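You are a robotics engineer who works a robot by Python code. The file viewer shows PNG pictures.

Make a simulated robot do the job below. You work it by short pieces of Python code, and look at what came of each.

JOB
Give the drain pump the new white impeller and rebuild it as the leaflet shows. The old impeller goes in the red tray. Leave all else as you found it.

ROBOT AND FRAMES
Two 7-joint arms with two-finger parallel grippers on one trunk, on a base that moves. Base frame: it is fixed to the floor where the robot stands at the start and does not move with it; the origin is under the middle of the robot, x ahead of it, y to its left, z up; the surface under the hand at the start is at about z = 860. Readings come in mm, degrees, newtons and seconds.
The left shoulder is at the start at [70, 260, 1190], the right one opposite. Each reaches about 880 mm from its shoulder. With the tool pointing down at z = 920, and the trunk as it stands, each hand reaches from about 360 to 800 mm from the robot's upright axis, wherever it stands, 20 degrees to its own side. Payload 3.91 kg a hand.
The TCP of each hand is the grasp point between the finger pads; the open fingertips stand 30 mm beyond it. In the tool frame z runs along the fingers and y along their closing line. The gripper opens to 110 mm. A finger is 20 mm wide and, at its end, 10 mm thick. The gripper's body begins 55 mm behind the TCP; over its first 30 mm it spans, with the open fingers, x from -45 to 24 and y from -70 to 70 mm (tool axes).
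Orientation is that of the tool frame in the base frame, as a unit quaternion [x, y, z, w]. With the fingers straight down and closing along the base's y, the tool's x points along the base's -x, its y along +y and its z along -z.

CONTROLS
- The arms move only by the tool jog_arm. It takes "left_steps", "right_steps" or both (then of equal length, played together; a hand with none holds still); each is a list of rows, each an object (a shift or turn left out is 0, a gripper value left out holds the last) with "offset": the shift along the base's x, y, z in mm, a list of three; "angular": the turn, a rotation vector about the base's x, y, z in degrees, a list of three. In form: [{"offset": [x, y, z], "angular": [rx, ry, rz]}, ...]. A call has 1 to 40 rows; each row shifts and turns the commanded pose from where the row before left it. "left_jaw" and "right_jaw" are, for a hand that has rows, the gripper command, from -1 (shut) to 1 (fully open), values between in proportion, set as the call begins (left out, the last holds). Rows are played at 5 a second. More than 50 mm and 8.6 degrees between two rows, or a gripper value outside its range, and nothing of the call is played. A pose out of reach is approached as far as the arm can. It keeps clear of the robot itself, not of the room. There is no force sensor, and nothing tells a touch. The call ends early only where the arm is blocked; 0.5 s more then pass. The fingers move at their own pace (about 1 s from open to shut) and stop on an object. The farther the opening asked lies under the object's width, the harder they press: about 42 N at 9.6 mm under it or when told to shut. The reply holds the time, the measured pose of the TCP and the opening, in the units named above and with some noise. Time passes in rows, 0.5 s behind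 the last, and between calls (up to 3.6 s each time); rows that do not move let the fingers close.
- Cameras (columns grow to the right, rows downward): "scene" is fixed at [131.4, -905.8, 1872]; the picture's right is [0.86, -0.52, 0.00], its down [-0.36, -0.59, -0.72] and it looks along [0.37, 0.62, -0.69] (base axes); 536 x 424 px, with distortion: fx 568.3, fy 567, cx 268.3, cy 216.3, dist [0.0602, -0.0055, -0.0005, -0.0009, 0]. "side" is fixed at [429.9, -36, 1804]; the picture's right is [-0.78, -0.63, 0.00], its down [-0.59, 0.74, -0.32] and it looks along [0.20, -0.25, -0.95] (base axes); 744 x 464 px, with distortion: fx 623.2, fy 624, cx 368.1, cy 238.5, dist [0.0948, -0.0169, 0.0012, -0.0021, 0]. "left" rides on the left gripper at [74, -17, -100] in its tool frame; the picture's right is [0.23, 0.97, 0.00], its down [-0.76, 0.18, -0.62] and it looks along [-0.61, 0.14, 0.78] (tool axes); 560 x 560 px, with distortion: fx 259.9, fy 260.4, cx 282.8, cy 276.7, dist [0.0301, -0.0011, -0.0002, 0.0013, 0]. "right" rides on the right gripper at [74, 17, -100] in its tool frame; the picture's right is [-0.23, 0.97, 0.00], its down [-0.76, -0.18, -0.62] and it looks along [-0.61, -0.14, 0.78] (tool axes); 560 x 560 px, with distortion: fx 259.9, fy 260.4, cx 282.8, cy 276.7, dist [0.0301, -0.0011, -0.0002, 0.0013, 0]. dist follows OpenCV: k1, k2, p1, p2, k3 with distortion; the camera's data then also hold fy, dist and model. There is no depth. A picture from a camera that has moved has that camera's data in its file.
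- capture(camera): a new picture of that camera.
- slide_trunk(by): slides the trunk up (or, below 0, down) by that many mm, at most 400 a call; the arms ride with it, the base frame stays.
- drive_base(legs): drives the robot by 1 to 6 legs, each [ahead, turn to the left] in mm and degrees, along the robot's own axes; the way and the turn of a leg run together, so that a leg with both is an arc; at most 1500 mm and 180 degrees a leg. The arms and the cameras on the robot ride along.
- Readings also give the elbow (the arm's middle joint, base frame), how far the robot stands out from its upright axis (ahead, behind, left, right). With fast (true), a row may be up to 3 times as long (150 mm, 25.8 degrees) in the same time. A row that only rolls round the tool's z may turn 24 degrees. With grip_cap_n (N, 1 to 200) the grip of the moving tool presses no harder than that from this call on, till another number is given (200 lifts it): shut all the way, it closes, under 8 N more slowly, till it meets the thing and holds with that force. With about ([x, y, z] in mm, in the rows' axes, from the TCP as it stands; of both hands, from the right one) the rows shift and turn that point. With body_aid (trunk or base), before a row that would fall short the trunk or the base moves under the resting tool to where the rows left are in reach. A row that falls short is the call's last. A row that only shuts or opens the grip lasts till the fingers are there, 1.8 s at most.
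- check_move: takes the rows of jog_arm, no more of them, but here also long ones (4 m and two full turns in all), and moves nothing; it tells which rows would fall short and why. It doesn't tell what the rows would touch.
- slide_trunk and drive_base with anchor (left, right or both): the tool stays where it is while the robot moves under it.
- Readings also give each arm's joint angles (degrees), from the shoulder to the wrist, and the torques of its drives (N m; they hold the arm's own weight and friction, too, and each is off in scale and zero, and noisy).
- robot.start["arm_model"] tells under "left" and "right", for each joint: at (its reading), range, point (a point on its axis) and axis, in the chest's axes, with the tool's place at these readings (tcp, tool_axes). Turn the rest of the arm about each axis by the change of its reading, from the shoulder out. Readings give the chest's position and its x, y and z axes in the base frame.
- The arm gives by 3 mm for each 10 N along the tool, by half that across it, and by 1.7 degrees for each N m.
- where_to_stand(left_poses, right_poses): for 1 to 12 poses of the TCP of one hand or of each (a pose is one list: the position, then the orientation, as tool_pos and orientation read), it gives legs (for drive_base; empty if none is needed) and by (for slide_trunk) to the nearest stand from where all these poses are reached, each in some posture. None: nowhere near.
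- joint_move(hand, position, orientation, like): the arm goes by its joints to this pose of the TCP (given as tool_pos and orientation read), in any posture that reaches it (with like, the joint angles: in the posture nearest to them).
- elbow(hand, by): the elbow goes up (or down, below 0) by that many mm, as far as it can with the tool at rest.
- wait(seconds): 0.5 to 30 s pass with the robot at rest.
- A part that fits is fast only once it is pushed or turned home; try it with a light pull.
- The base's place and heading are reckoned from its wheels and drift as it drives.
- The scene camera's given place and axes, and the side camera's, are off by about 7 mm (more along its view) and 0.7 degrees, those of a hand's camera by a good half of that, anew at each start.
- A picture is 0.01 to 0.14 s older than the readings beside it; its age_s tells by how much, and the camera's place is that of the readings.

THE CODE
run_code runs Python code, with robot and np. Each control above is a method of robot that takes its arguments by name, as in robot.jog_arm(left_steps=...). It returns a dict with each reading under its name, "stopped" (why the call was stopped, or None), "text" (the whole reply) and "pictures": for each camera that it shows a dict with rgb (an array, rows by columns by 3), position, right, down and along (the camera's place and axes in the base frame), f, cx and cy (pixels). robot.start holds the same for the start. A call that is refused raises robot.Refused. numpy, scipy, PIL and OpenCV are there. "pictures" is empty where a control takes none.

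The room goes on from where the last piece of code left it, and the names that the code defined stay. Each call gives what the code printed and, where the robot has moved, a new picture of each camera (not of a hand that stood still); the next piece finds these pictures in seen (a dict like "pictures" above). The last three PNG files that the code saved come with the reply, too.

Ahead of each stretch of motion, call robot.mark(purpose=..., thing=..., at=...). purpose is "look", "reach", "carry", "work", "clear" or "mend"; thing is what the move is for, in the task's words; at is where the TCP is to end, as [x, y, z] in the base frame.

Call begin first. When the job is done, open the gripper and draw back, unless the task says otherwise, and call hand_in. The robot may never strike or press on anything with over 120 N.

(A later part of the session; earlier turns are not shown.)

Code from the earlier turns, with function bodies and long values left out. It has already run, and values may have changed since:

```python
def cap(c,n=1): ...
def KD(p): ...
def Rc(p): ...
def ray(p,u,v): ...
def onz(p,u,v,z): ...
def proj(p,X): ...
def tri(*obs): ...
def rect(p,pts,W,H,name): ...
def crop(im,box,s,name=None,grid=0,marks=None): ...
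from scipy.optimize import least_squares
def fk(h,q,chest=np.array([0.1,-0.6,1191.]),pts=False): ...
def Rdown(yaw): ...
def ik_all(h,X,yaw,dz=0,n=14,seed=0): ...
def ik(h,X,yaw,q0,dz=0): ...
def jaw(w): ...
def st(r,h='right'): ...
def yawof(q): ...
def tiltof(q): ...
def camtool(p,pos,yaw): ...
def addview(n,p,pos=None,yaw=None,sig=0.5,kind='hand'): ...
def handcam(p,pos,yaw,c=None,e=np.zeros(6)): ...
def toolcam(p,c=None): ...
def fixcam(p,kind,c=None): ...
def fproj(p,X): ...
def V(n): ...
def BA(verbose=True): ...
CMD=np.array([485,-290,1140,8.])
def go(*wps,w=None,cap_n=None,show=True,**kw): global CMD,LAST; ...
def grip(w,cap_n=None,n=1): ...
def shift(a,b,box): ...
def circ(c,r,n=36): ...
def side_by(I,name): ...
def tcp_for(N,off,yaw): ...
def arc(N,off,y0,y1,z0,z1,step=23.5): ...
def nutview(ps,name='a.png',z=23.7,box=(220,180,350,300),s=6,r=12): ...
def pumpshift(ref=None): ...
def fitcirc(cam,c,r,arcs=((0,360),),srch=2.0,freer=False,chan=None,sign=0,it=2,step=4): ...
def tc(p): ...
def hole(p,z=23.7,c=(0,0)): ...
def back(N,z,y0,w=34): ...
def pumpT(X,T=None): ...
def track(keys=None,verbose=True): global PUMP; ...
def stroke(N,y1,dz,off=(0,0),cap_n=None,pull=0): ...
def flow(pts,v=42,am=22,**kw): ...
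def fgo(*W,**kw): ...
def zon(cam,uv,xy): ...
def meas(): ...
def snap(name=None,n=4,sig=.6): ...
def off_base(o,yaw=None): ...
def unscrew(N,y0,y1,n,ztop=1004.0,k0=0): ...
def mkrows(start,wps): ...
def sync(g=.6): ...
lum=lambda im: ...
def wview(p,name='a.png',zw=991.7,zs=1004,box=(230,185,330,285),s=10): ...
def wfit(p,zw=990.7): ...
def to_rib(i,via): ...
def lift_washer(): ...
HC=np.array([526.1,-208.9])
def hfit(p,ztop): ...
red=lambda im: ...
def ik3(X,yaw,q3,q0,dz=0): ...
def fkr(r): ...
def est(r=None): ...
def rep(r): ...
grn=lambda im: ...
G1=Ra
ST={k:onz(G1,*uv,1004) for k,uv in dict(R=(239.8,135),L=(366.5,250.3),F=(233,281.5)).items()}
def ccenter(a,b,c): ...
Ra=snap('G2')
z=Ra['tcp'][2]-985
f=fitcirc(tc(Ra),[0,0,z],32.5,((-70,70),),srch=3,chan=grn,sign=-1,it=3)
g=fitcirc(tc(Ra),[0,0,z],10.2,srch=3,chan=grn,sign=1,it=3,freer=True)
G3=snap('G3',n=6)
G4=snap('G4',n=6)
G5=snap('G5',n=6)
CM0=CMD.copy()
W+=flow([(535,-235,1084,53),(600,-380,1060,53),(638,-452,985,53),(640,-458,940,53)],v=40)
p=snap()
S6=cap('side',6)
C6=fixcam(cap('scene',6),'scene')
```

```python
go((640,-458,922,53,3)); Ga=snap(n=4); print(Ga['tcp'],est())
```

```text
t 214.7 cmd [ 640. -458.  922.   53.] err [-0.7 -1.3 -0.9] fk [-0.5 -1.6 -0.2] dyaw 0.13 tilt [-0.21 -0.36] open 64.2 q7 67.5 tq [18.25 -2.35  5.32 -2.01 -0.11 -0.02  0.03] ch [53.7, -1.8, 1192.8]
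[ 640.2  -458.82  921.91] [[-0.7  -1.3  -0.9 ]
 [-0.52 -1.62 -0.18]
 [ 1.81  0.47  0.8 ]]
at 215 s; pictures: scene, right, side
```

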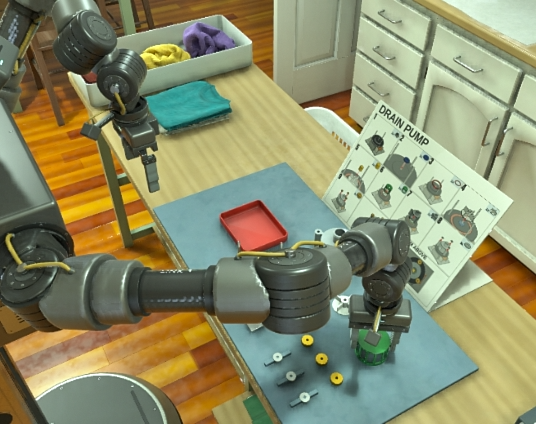

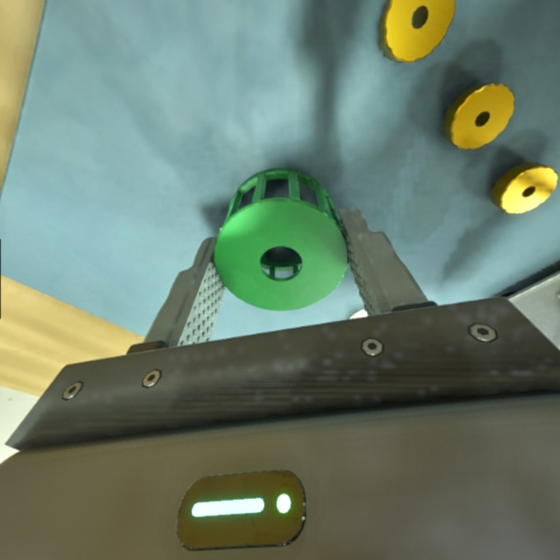

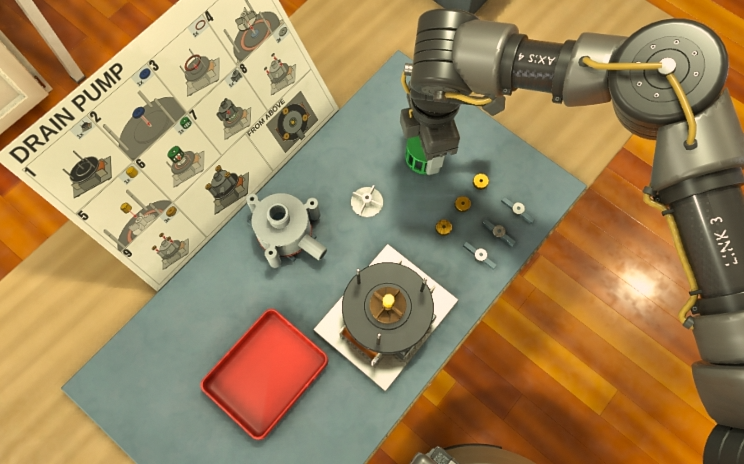

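```python
go((640,-458,920.7,53)); Gb=snap(n=2)
robot.mark(purpose='clear',thing='green cage',at=[640,-458,990])
grip(80); Gc=snap(n=6); print(Gb['tcp'],Gc['tcp'],shift(Gb,Gc,(250,240,310,290)),shift(Ga,Gb,(440,80,520,150))); GPARK=(Gc['tcp'].copy(),CMD.copy())
PCEN=np.array([524.8,-207.9])
robot.mark(purpose='reach',thing='yellow cap',at=[*PCEN,998])
go((640,-458,945,53,25),(640,-458,975,53,32),show=False)
W=flow([(625,-425,1020,46),(560,-280,1072,24),(PCEN[0]+1,PCEN[1]-4,1066,14),(*PCEN,1035,13)],am=8.3)
print(robot.check_move(right_steps=mkrows(CMD,W)[0])['text'])
go(*W,(*PCEN,1020,13,8),w=32); K1=snap('K1',n=6); print(K1['tcp'])
yel=lambda im:im[...,1]-im[...,2]
for z in (977,980,983): print(fitcirc(K1,[*PCEN,z],7.5,((-80,100),),freer=True,srch=2.5,it=3,chan=yel,sign=-1))
crop(K1,(215,160,345,290),9,'a.png',10,marks=fproj(K1,circ([*PCEN,980],7.5,12))); crop(cap('scene',6),(225,230,295,305),12,'b.png',10)
```

```text
t 215.2 cmd [ 640.  -458.   920.7   53. ] err [ 0.5 -2.2  0.5] fk [-0.3 -1.9  0.4] dyaw 0.13 tilt [-0.21 -0.36] open 64.3 q7 67.5 tq [18.01 -2.72  5.96 -2.43  0.07 -0.15  0.06] ch [53.7, -1.9, 1192.8]
t 215.7 cmd [ 640.  -458.   920.7   53. ] err [ 0.7 -2.4  0.2] fk [ 0.2 -2.5 -0.1] dyaw 0.13 tilt [-0.21 -0.36] open 80.3 q7 67.4 tq [18.21 -2.34  5.35 -2.68 -0.06 -0.04  0.02] ch [53.6, -1.8, 1192.8]
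[ 640.48 -459.19  920.76] [ 640.8  -459.51  920.36] [-0.69 -1.42] [1.16 0.93]
every row is in reach
t 219.3 cmd [ 524.8 -207.9 1020.    13. ] err [ 0.8 -0.  -0.1] fk [ 1.  -0.3  1.3] dyaw 0.21 tilt [0. 0.] open 44.1 q7 162.7 tq [15.73 -0.63  5.94 -1.96  0.1  -0.12 -0.02] ch [54.6, -0.1, 1189.4]
[ 526.03 -208.3  1020.89]
(array([ 527.16, -207.4 ,  977.  ]), 7.65, 0.07, 45)
(array([ 525.58, -207.41,  980.  ]), 7.48, 0.07, 45)
(array([ 523.99, -207.41,  983.  ]), 7.32, 0.07, 45)
at 220 s; pictures: scene, right, side, a.png, b.png
```

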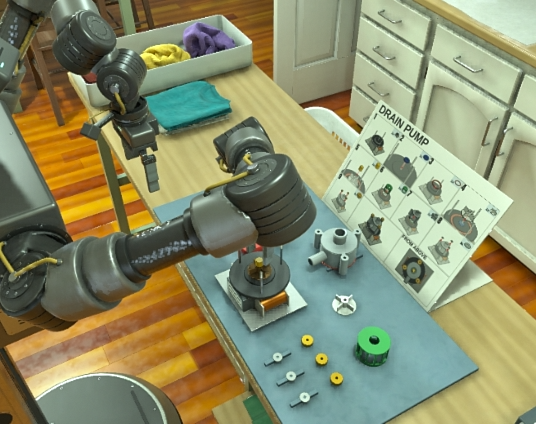

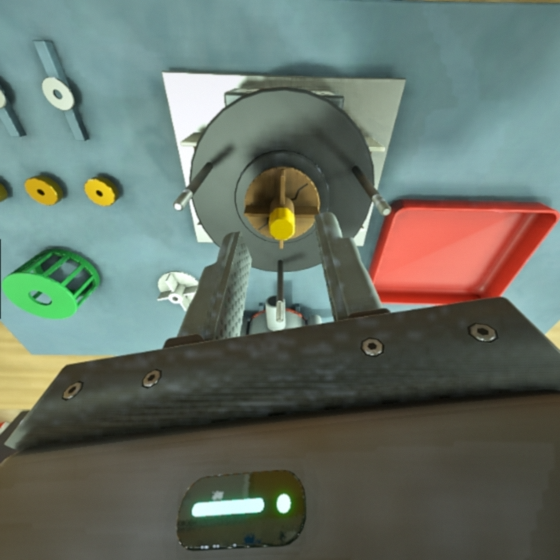

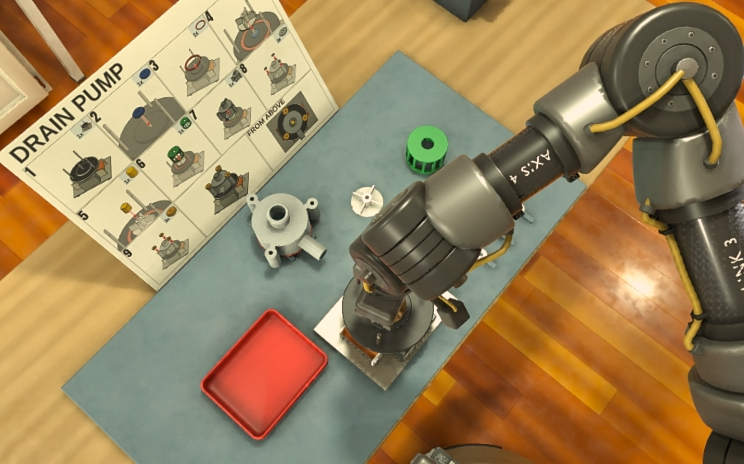

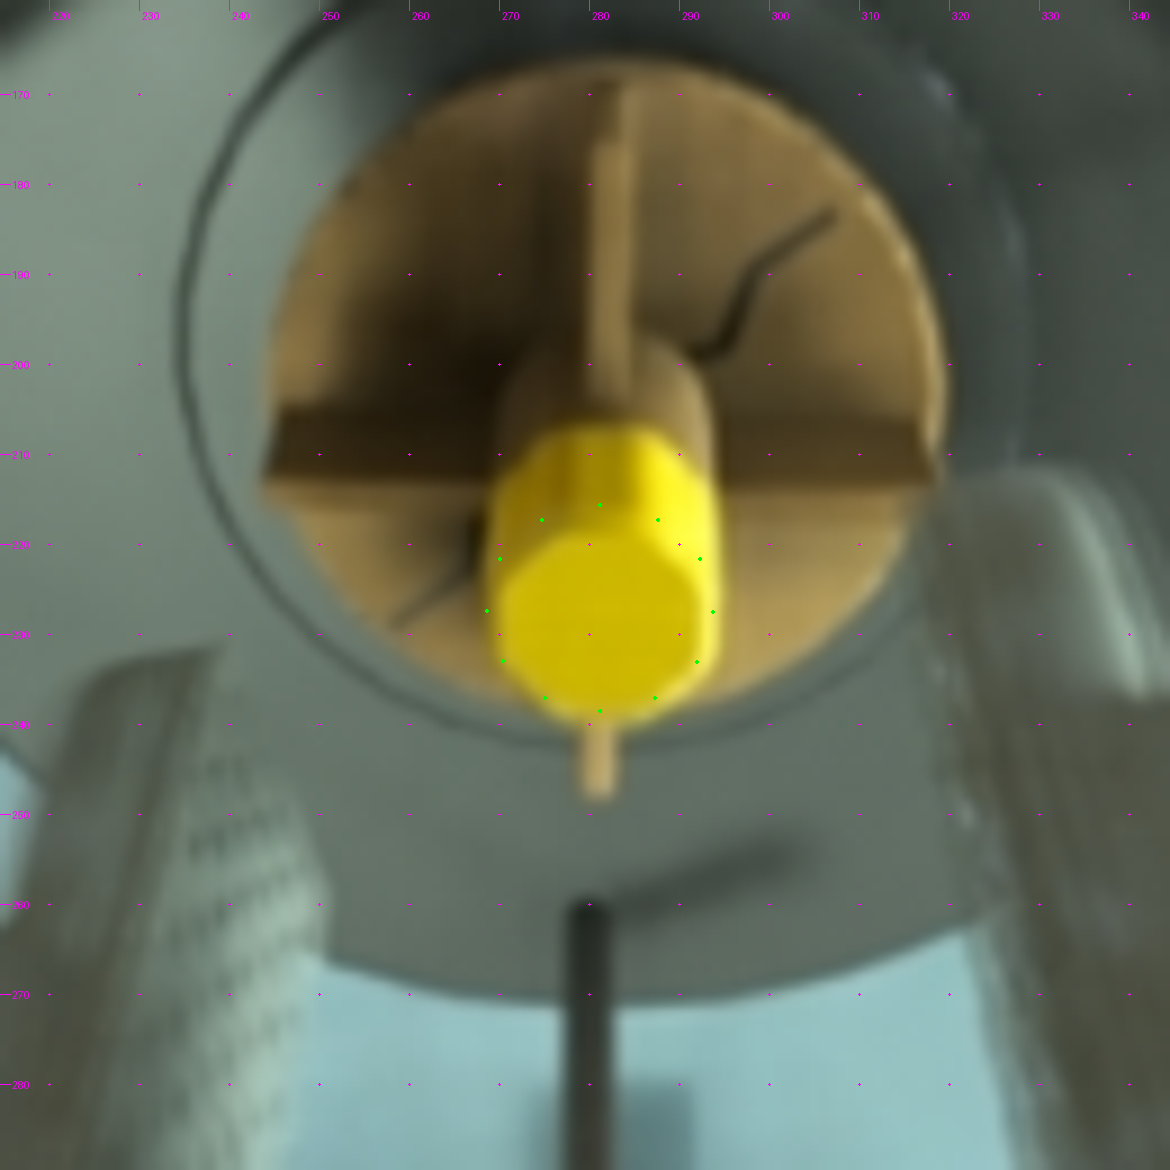

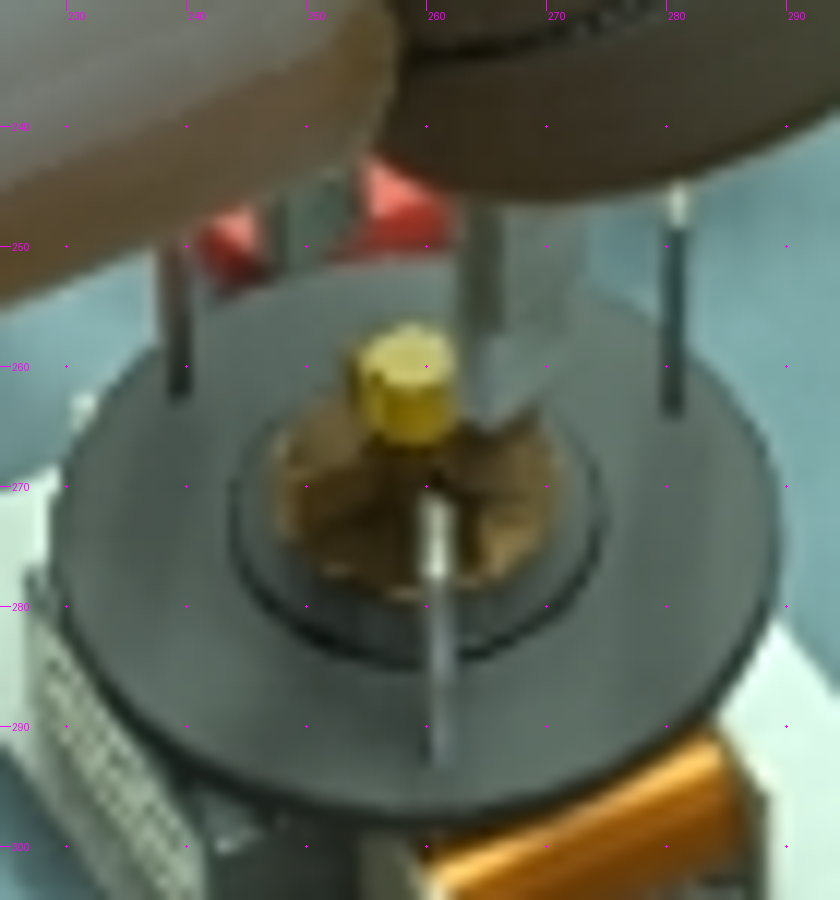

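```python
PCEN=np.array([525.2,-207.6])
print('vane top',zon(K1,(281,214.6),PCEN),'cap top',zon(K1,(281.2,229),PCEN),'cap bottom near',zon(K1,(281.5,206.6),PCEN+[-8,0]),'hub foot',zon(K1,(282,196),PCEN+[-8,0]))
for z in (940,943,946): print(fitcirc(K1,[*PCEN,z],25.5,((100,260),),freer=True,srch=3,it=3,chan=red,sign=-1))
for z in (935,938): print(fitcirc(K1,[*PCEN,z],33.5,((200,330),),freer=True,srch=2,it=3,chan=lum,sign=1))
go((524.6,-207.3,1008,12,12),(524.6,-207.3,999,11,9),w=26,cap_n=200)
K2=snap('K2',n=4); f=fitcirc(tc(K2),[0,0,K2['tcp'][2]-980],7.5,((100,260),),srch=2.5,it=3,chan=yel,sign=-1); print(K2['tcp'],f)
crop(K2,(215,170,345,300),8,'a.png',10,marks=fproj(tc(K2),circ([0,0,K2['tcp'][2]-980],7.5,12)))
```

```text
vane top (np.float64(961.58), array([0.72, 0.  ])) cap top (np.float64(981.24), array([0.47, 0.  ])) cap bottom near (np.float64(967.53), array([0.25, 0.  ])) hub foot (np.float64(950.35), array([-0.21, -0.  ]))
(array([ 528.08, -207.49,  940.  ]), 26.94, 0.08, 40)
(array([ 526.82, -207.5 ,  943.  ]), 26.49, 0.08, 40)
(array([ 525.55, -207.49,  946.  ]), 26.05, 0.08, 40)
(array([ 524.4 , -210.24,  935.  ]), 31.18, 0.26, 29)
(array([ 526.5 , -206.78,  938.  ]), 35.34, 0.1, 33)
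t 220.8 cmd [ 524.6 -207.3  999.    11. ] err [ 0.8 -0.5 -0.1] fk [1.1 0.8 1. ] dyaw 0.36 tilt [-0.22 -0.14] open 25.7 q7 165.0 tq [15.97 -0.46  5.69 -1.96  0.07 -0.1   0.08] ch [54.5, -0.1, 1189.5]
[ 526.07 -207.62  999.51] (array([ 1.4 , -0.15, 19.51]), 7.5, 0.11, 40)
at 221 s; pictures: scene, right, side, a.png
```

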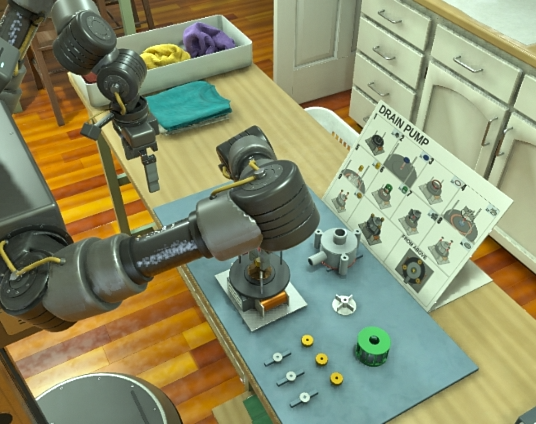

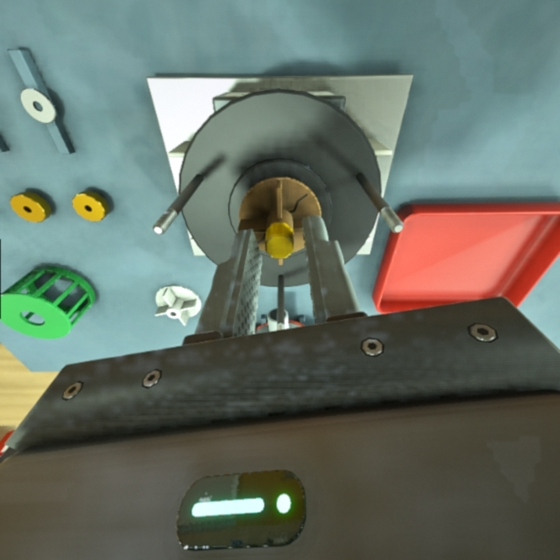

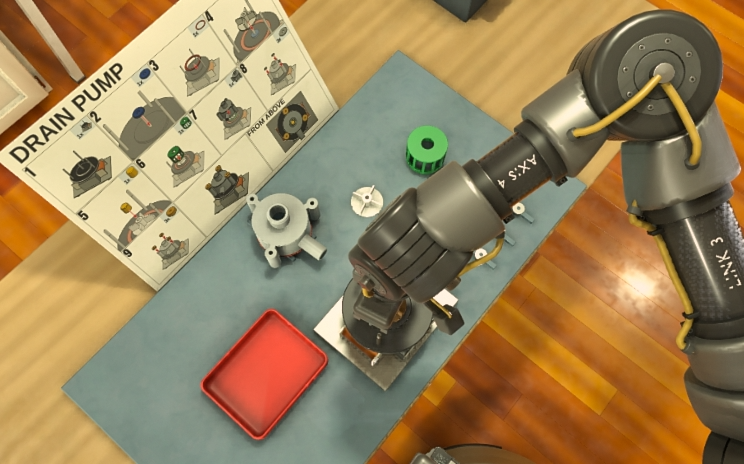

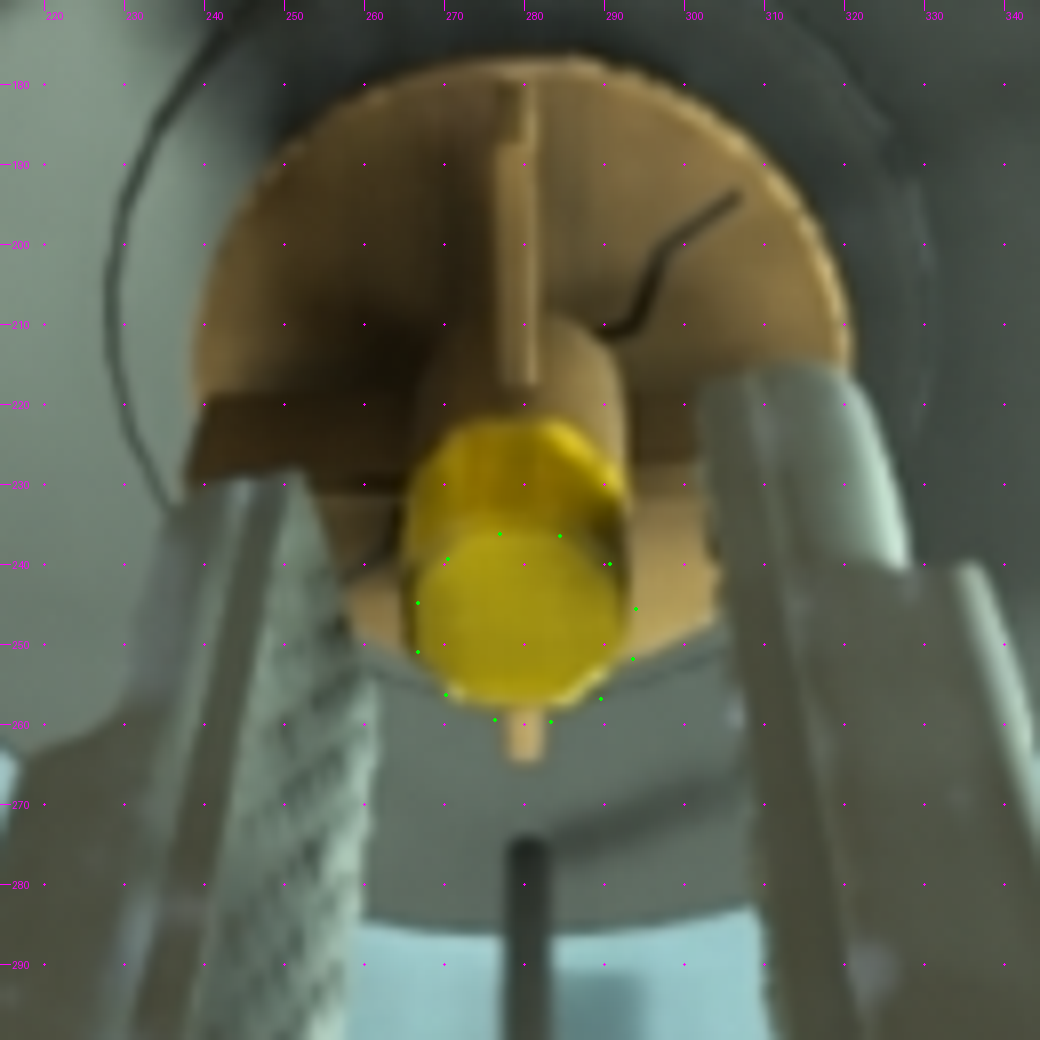

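```python
go((*(CMD[:2]+off_base([1.0,-.1])),CMD[2],11),w=21,show=False); grip(0)
K3=snap('K3',n=4); print(K3['tcp'])
robot.mark(purpose='work',thing='yellow cap',at=[*PCEN,1003])
go((*CMD[:2],CMD[2]+2.5,11)); K4=snap(n=4); print(K4['tcp'])
print('imp',shift(K3,K4,(235,172,325,215)),'cap',shift(K3,K4,(268,225,292,262)),'washer',shift(K3,K4,(15,80,65,130)),'stud',shift(K3,K4,(145,190,195,240)))
side_by([crop(q,(225,170,335,280),7,None,10) for q in (K3,K4)],'a.png')
```

```text
t 222.3 cmd [ 523.6 -207.6  999.    11. ] err [-0.1 -1.   1.8] fk [ 0.4 -0.3  1.6] dyaw 0.36 tilt [-0.22 -0.14] open 14.7 q7 165.1 tq [16.15 -0.14  6.3  -1.64  0.33 -0.08  0.1 ] ch [54.3, -0.2, 1189.4]
[ 523.96 -208.34 1000.38]
t 222.9 cmd [ 523.6 -207.6 1001.5   11. ] err [-0.1 -1.  -0.7] fk [-0.1 -0.4 -1. ] dyaw 0.36 tilt [-0.22 -0.14] open 14.7 q7 165.3 tq [17.96 -0.71  6.91 -1.78  0.    0.13  0.03] ch [55.1, -0.4, 1189.3]
[ 523.81 -208.41 1000.35]
imp [ 0.05 -0.07] cap [0.06 0.14] washer [ 0.01 -0.21] stud [ 0.07 -0.05]
at 223 s; pictures: scene, right, side, a.png
```

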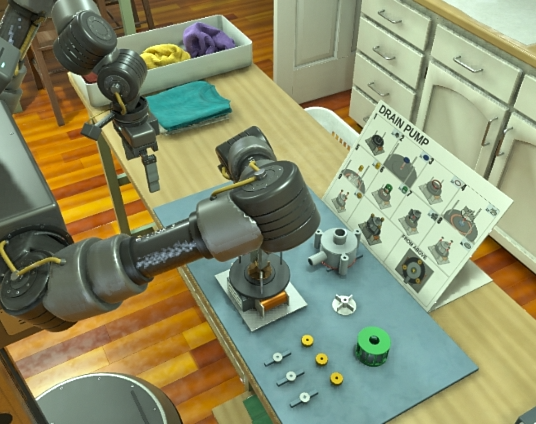

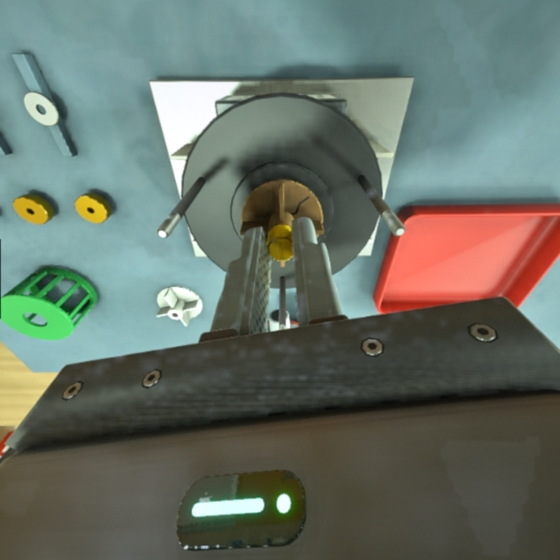

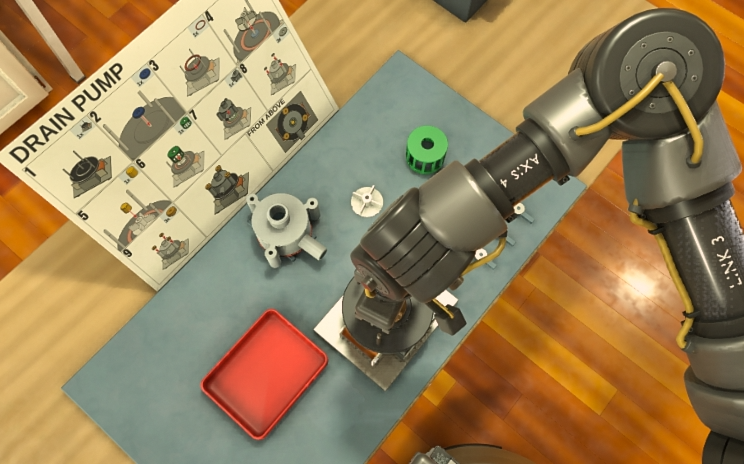

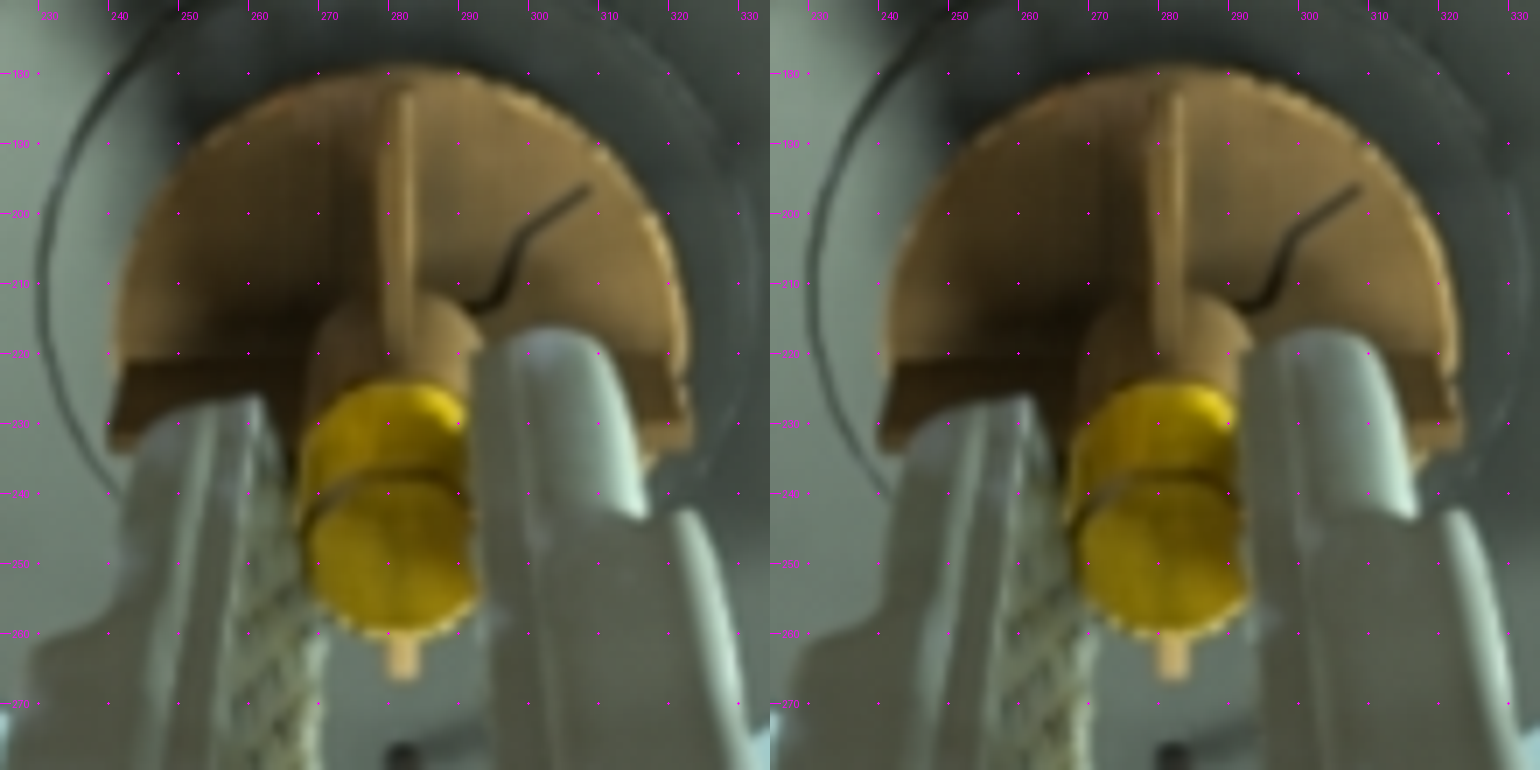

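```python
go((524.0,-208.0,1000.0,31,42,7)); K5=snap(n=4); print(K5['tcp']); track()
side_by([crop(q,(225,170,335,280),7,None,10) for q in (K4,K5)],'a.png')
```

```text
t 224.4 cmd [ 524. -208. 1000.   31.] err [ 0.3 -1.   0.6] fk [ 0.1 -1.5  0.3] dyaw 0.10 tilt [-0.33 -0.09] open 14.7 q7 145.2 tq [17.96 -1.36  7.26 -3.32  0.15 -0.32  0.  ] ch [54.2, -0.8, 1190.4]
[ 524.63 -208.76 1000.8 ]
pump not tracked ['pfl']
at 224 s; pictures: scene, right, side, a.png
```

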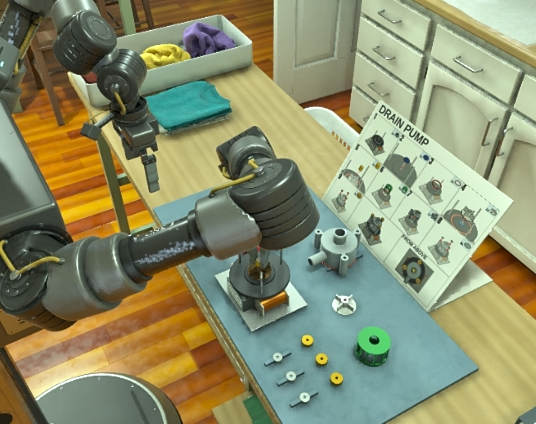

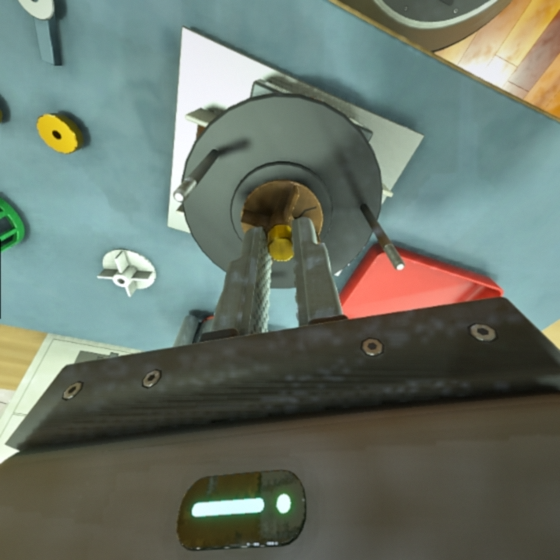

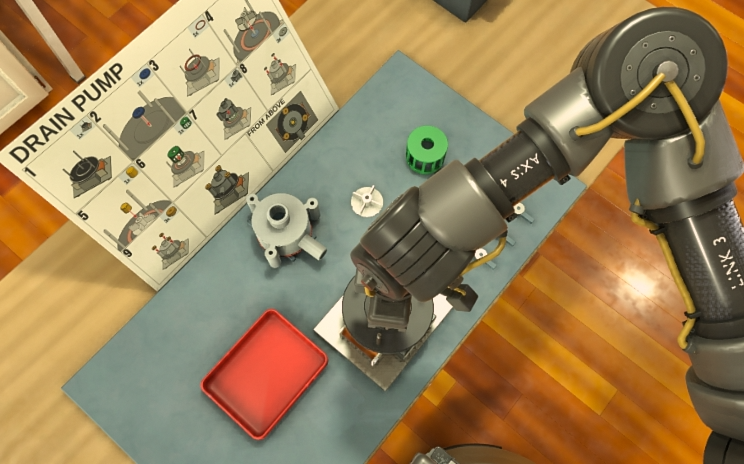

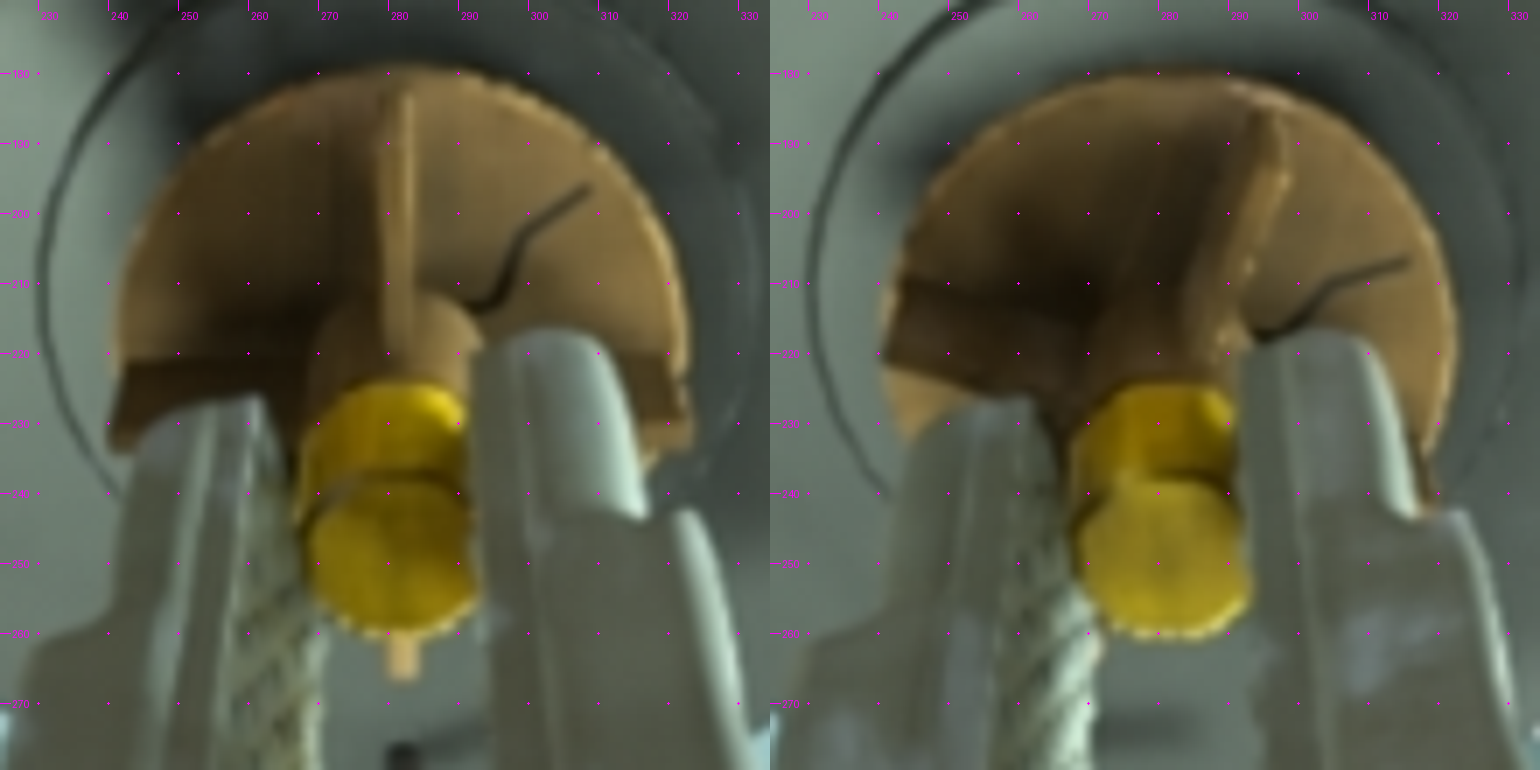

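```python
f=fitcirc(tc(K5),[0,0,19.5],7.5,((130,230),),srch=2.5,it=3,chan=yel,sign=-1); print(f)
N=np.array([524.4,-208.1])
go(*arc(N,(0,0),31,343,1000,1000.6)); K6=snap(n=4); print(K6['tcp'])
side_by([crop(q,(225,170,335,280),7,None,10) for q in (K4,K6)],'a.png')
def axial(p):
    T=tc(p); im=fitcirc(T,[0,0,54.5],26,((-50,50),),srch=3,it=3,chan=red,sign=-1); return im
print(axial(K3),axial(K5),axial(K6))
```

```text
(array([-0.59,  0.59, 19.5 ]), 7.5, 0.08, 25)
t 227.7 cmd [ 524.4 -208.1 1000.6  343. ] err [-0.3  0.8  1.8] fk [-0.1 -0.3  1.4] dyaw 0.32 tilt [-0.24 -0.08] open 14.4 q7 -165.7 tq [15.35 -0.51  5.23 -2.9  -0.15 -0.08  0.06] ch [54.0, -0.5, 1190.6]
[ 524.69 -207.69 1001.99]
(array([-1.05,  0.33, 54.5 ]), 26.0, 0.08, 25) (array([-1.08,  0.19, 54.5 ]), 26.0, 0.08, 25) (array([ 0.62,  1.31, 54.5 ]), 26.0, 0.08, 25)
at 228 s; pictures: scene, right, side, a.png
```

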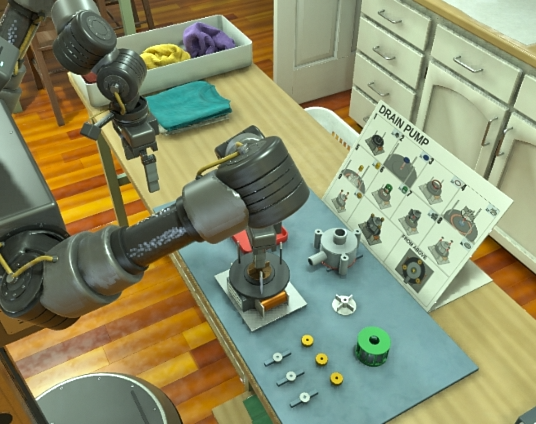

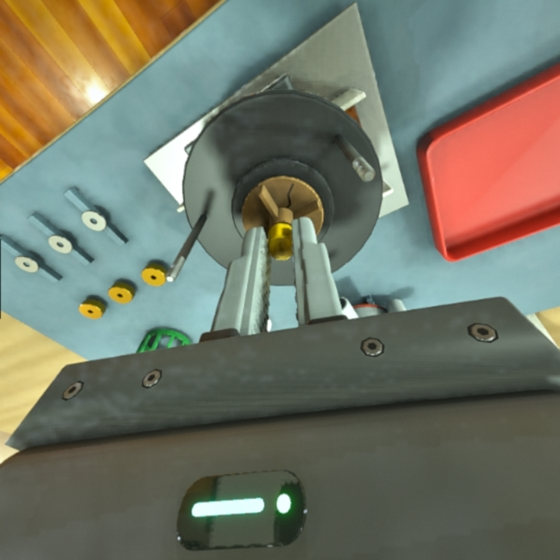

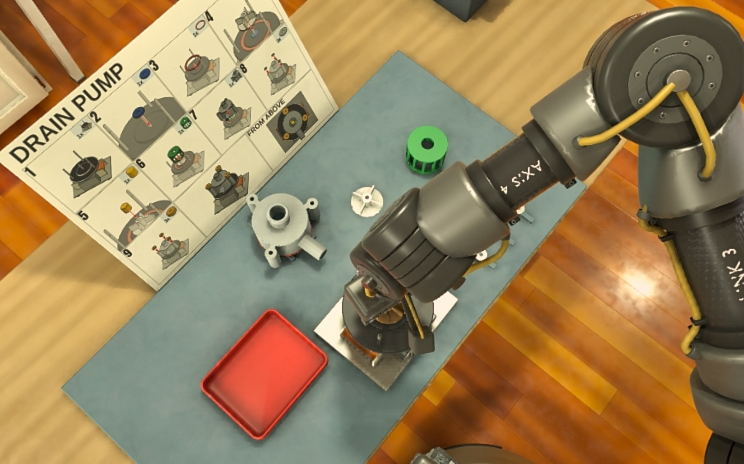

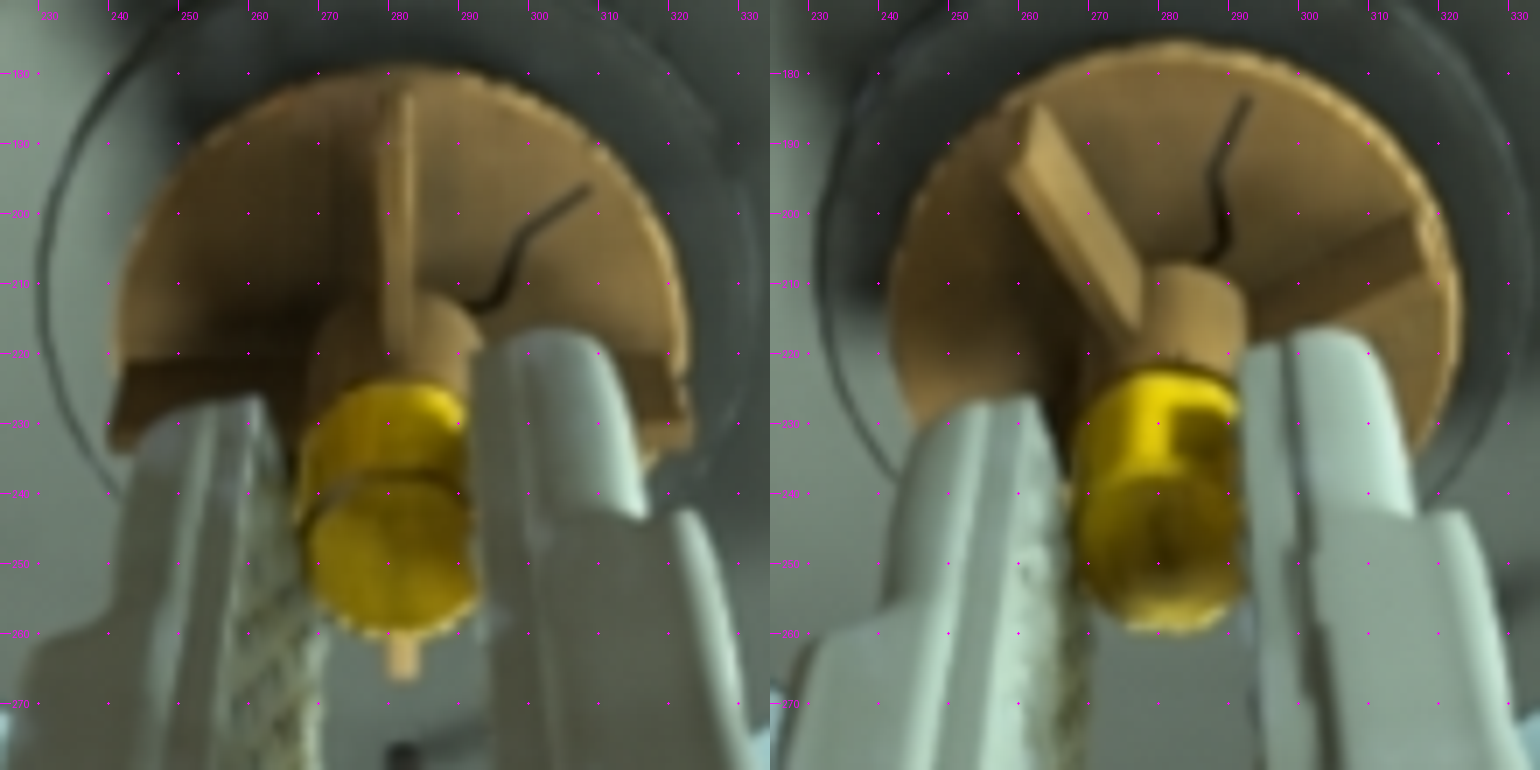

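```python
def pulltest(box=(235,168,325,212),d=2.5):
    a=snap(n=2); z0=a['tcp'][2]
    go((*CMD[:2],max(z0,CMD[2])+d,CMD[3])); b=snap(n=2)
    s=shift(a,b,box); print('  pull: z',z0.round(1),b['tcp'][2].round(1),'shift',s); return s,a,b
def capfit(p,zt):
    f=fitcirc(tc(p),[0,0,p['tcp'][2]-zt],7.5,((100,260),),srch=2.5,it=3,chan=yel,sign=-1); return f
s,a,b=pulltest(); k=1; ims=[b]
while s[1]>-.6 and k<3:
    back(N,999.8+1.0*k,10,w=24); p=snap(n=2); f=capfit(p,980.4+1.0*k); Nn=p['tcp'][:2]+off_base(f[0]); print(' k',k,f,Nn)
    assert np.linalg.norm(Nn-N)<3; N=N+.5*(Nn-N)
    stroke(N,343,1.0); s,a,b=pulltest(); ims.append(b); k+=1
side_by([crop(q,(225,170,335,280),5,None,10) for q in ims],'a.png')
```

```text
t 229.0 cmd [ 524.4 -208.1 1004.5  343. ] err [-0.9  0.2  0.7] fk [-0.4 -0.6  1. ] dyaw 0.32 tilt [-0.34  0.05] open 14.4 q7 -165.6 tq [15.09 -0.98  4.54 -2.35 -0.27 -0.2   0.02] ch [53.8, -0.8, 1190.0]
  pull: z 1002.0 1005.2 shift [-0.09 -1.72]
at 229 s; pictures: scene, side, a.png
```

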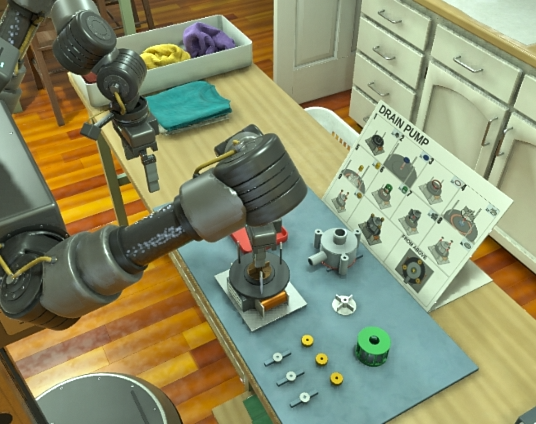

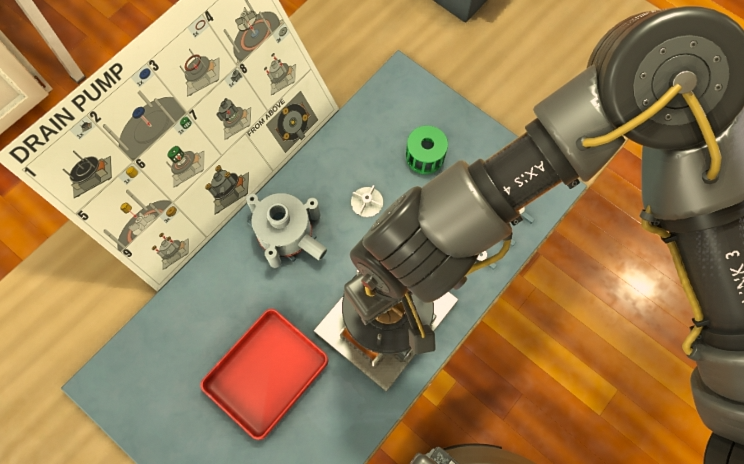

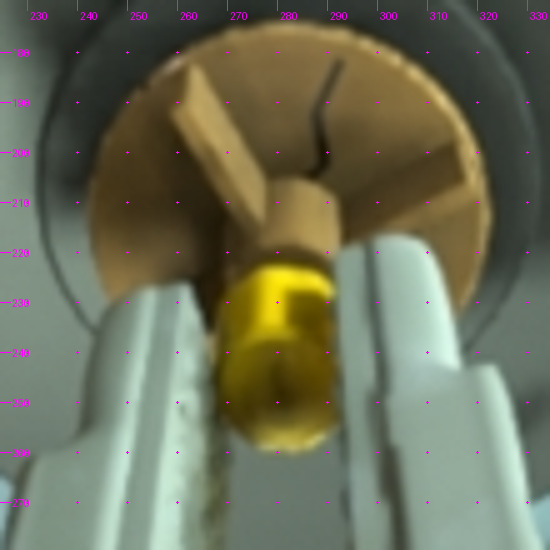

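```python
robot.mark(purpose='carry',thing='yellow cap, to the mat',at=[597,-372,905])
go((*CMD[:2],1016,343,8),(*CMD[:2],1046,343,16)); K7=snap('K7',n=8); print(K7['tcp'])
crop(K7,(235,150,330,270),10,'a.png',10); crop(cap('scene',8),(235,235,285,290),16,'b.png',10)
fgo(*flow([(530,-240,1068,325),(570,-330,1055,260),(595,-368,1000,200),(597,-372,955,180),(597,-372,922,180)]),(597,-372,910,180,7)); p=snap(); print(p['tcp'])
S7=cap('side',8); crop(S7,(360,275,415,330),16,'c.png',10); track()
```

```text
t 230.3 cmd [ 524.4 -208.1 1046.   343. ] err [ 0.  -1.4 -0.4] fk [ 0.1 -1.5  0.3] dyaw 0.32 tilt [-0.24 -0.08] open 14.4 q7 -166.5 tq [15.4  -1.62  5.34 -4.01 -0.09  0.03  0.  ] ch [53.7, -1.1, 1190.0]
[ 525.33 -209.91 1046.11]
t 233.3 cmd [ 597. -372.  910.  180.] err [-1.1 -2.  -0.4] fk [-1.3 -2.  -0.1] dyaw -0.00 tilt [0.11 0.11] open 14.4 q7 -39.4 tq [17.61 -2.34  6.4  -1.37 -0.08 -0.07 -0.01] ch [53.7, -0.9, 1191.1]
[ 595.84 -374.31  910.06]
pump [-0.56 -1.68  1.02] ['pfl', 'pnr'] res 0.05
at 233 s; pictures: scene, right, side, a.png, b.png, c.png
```

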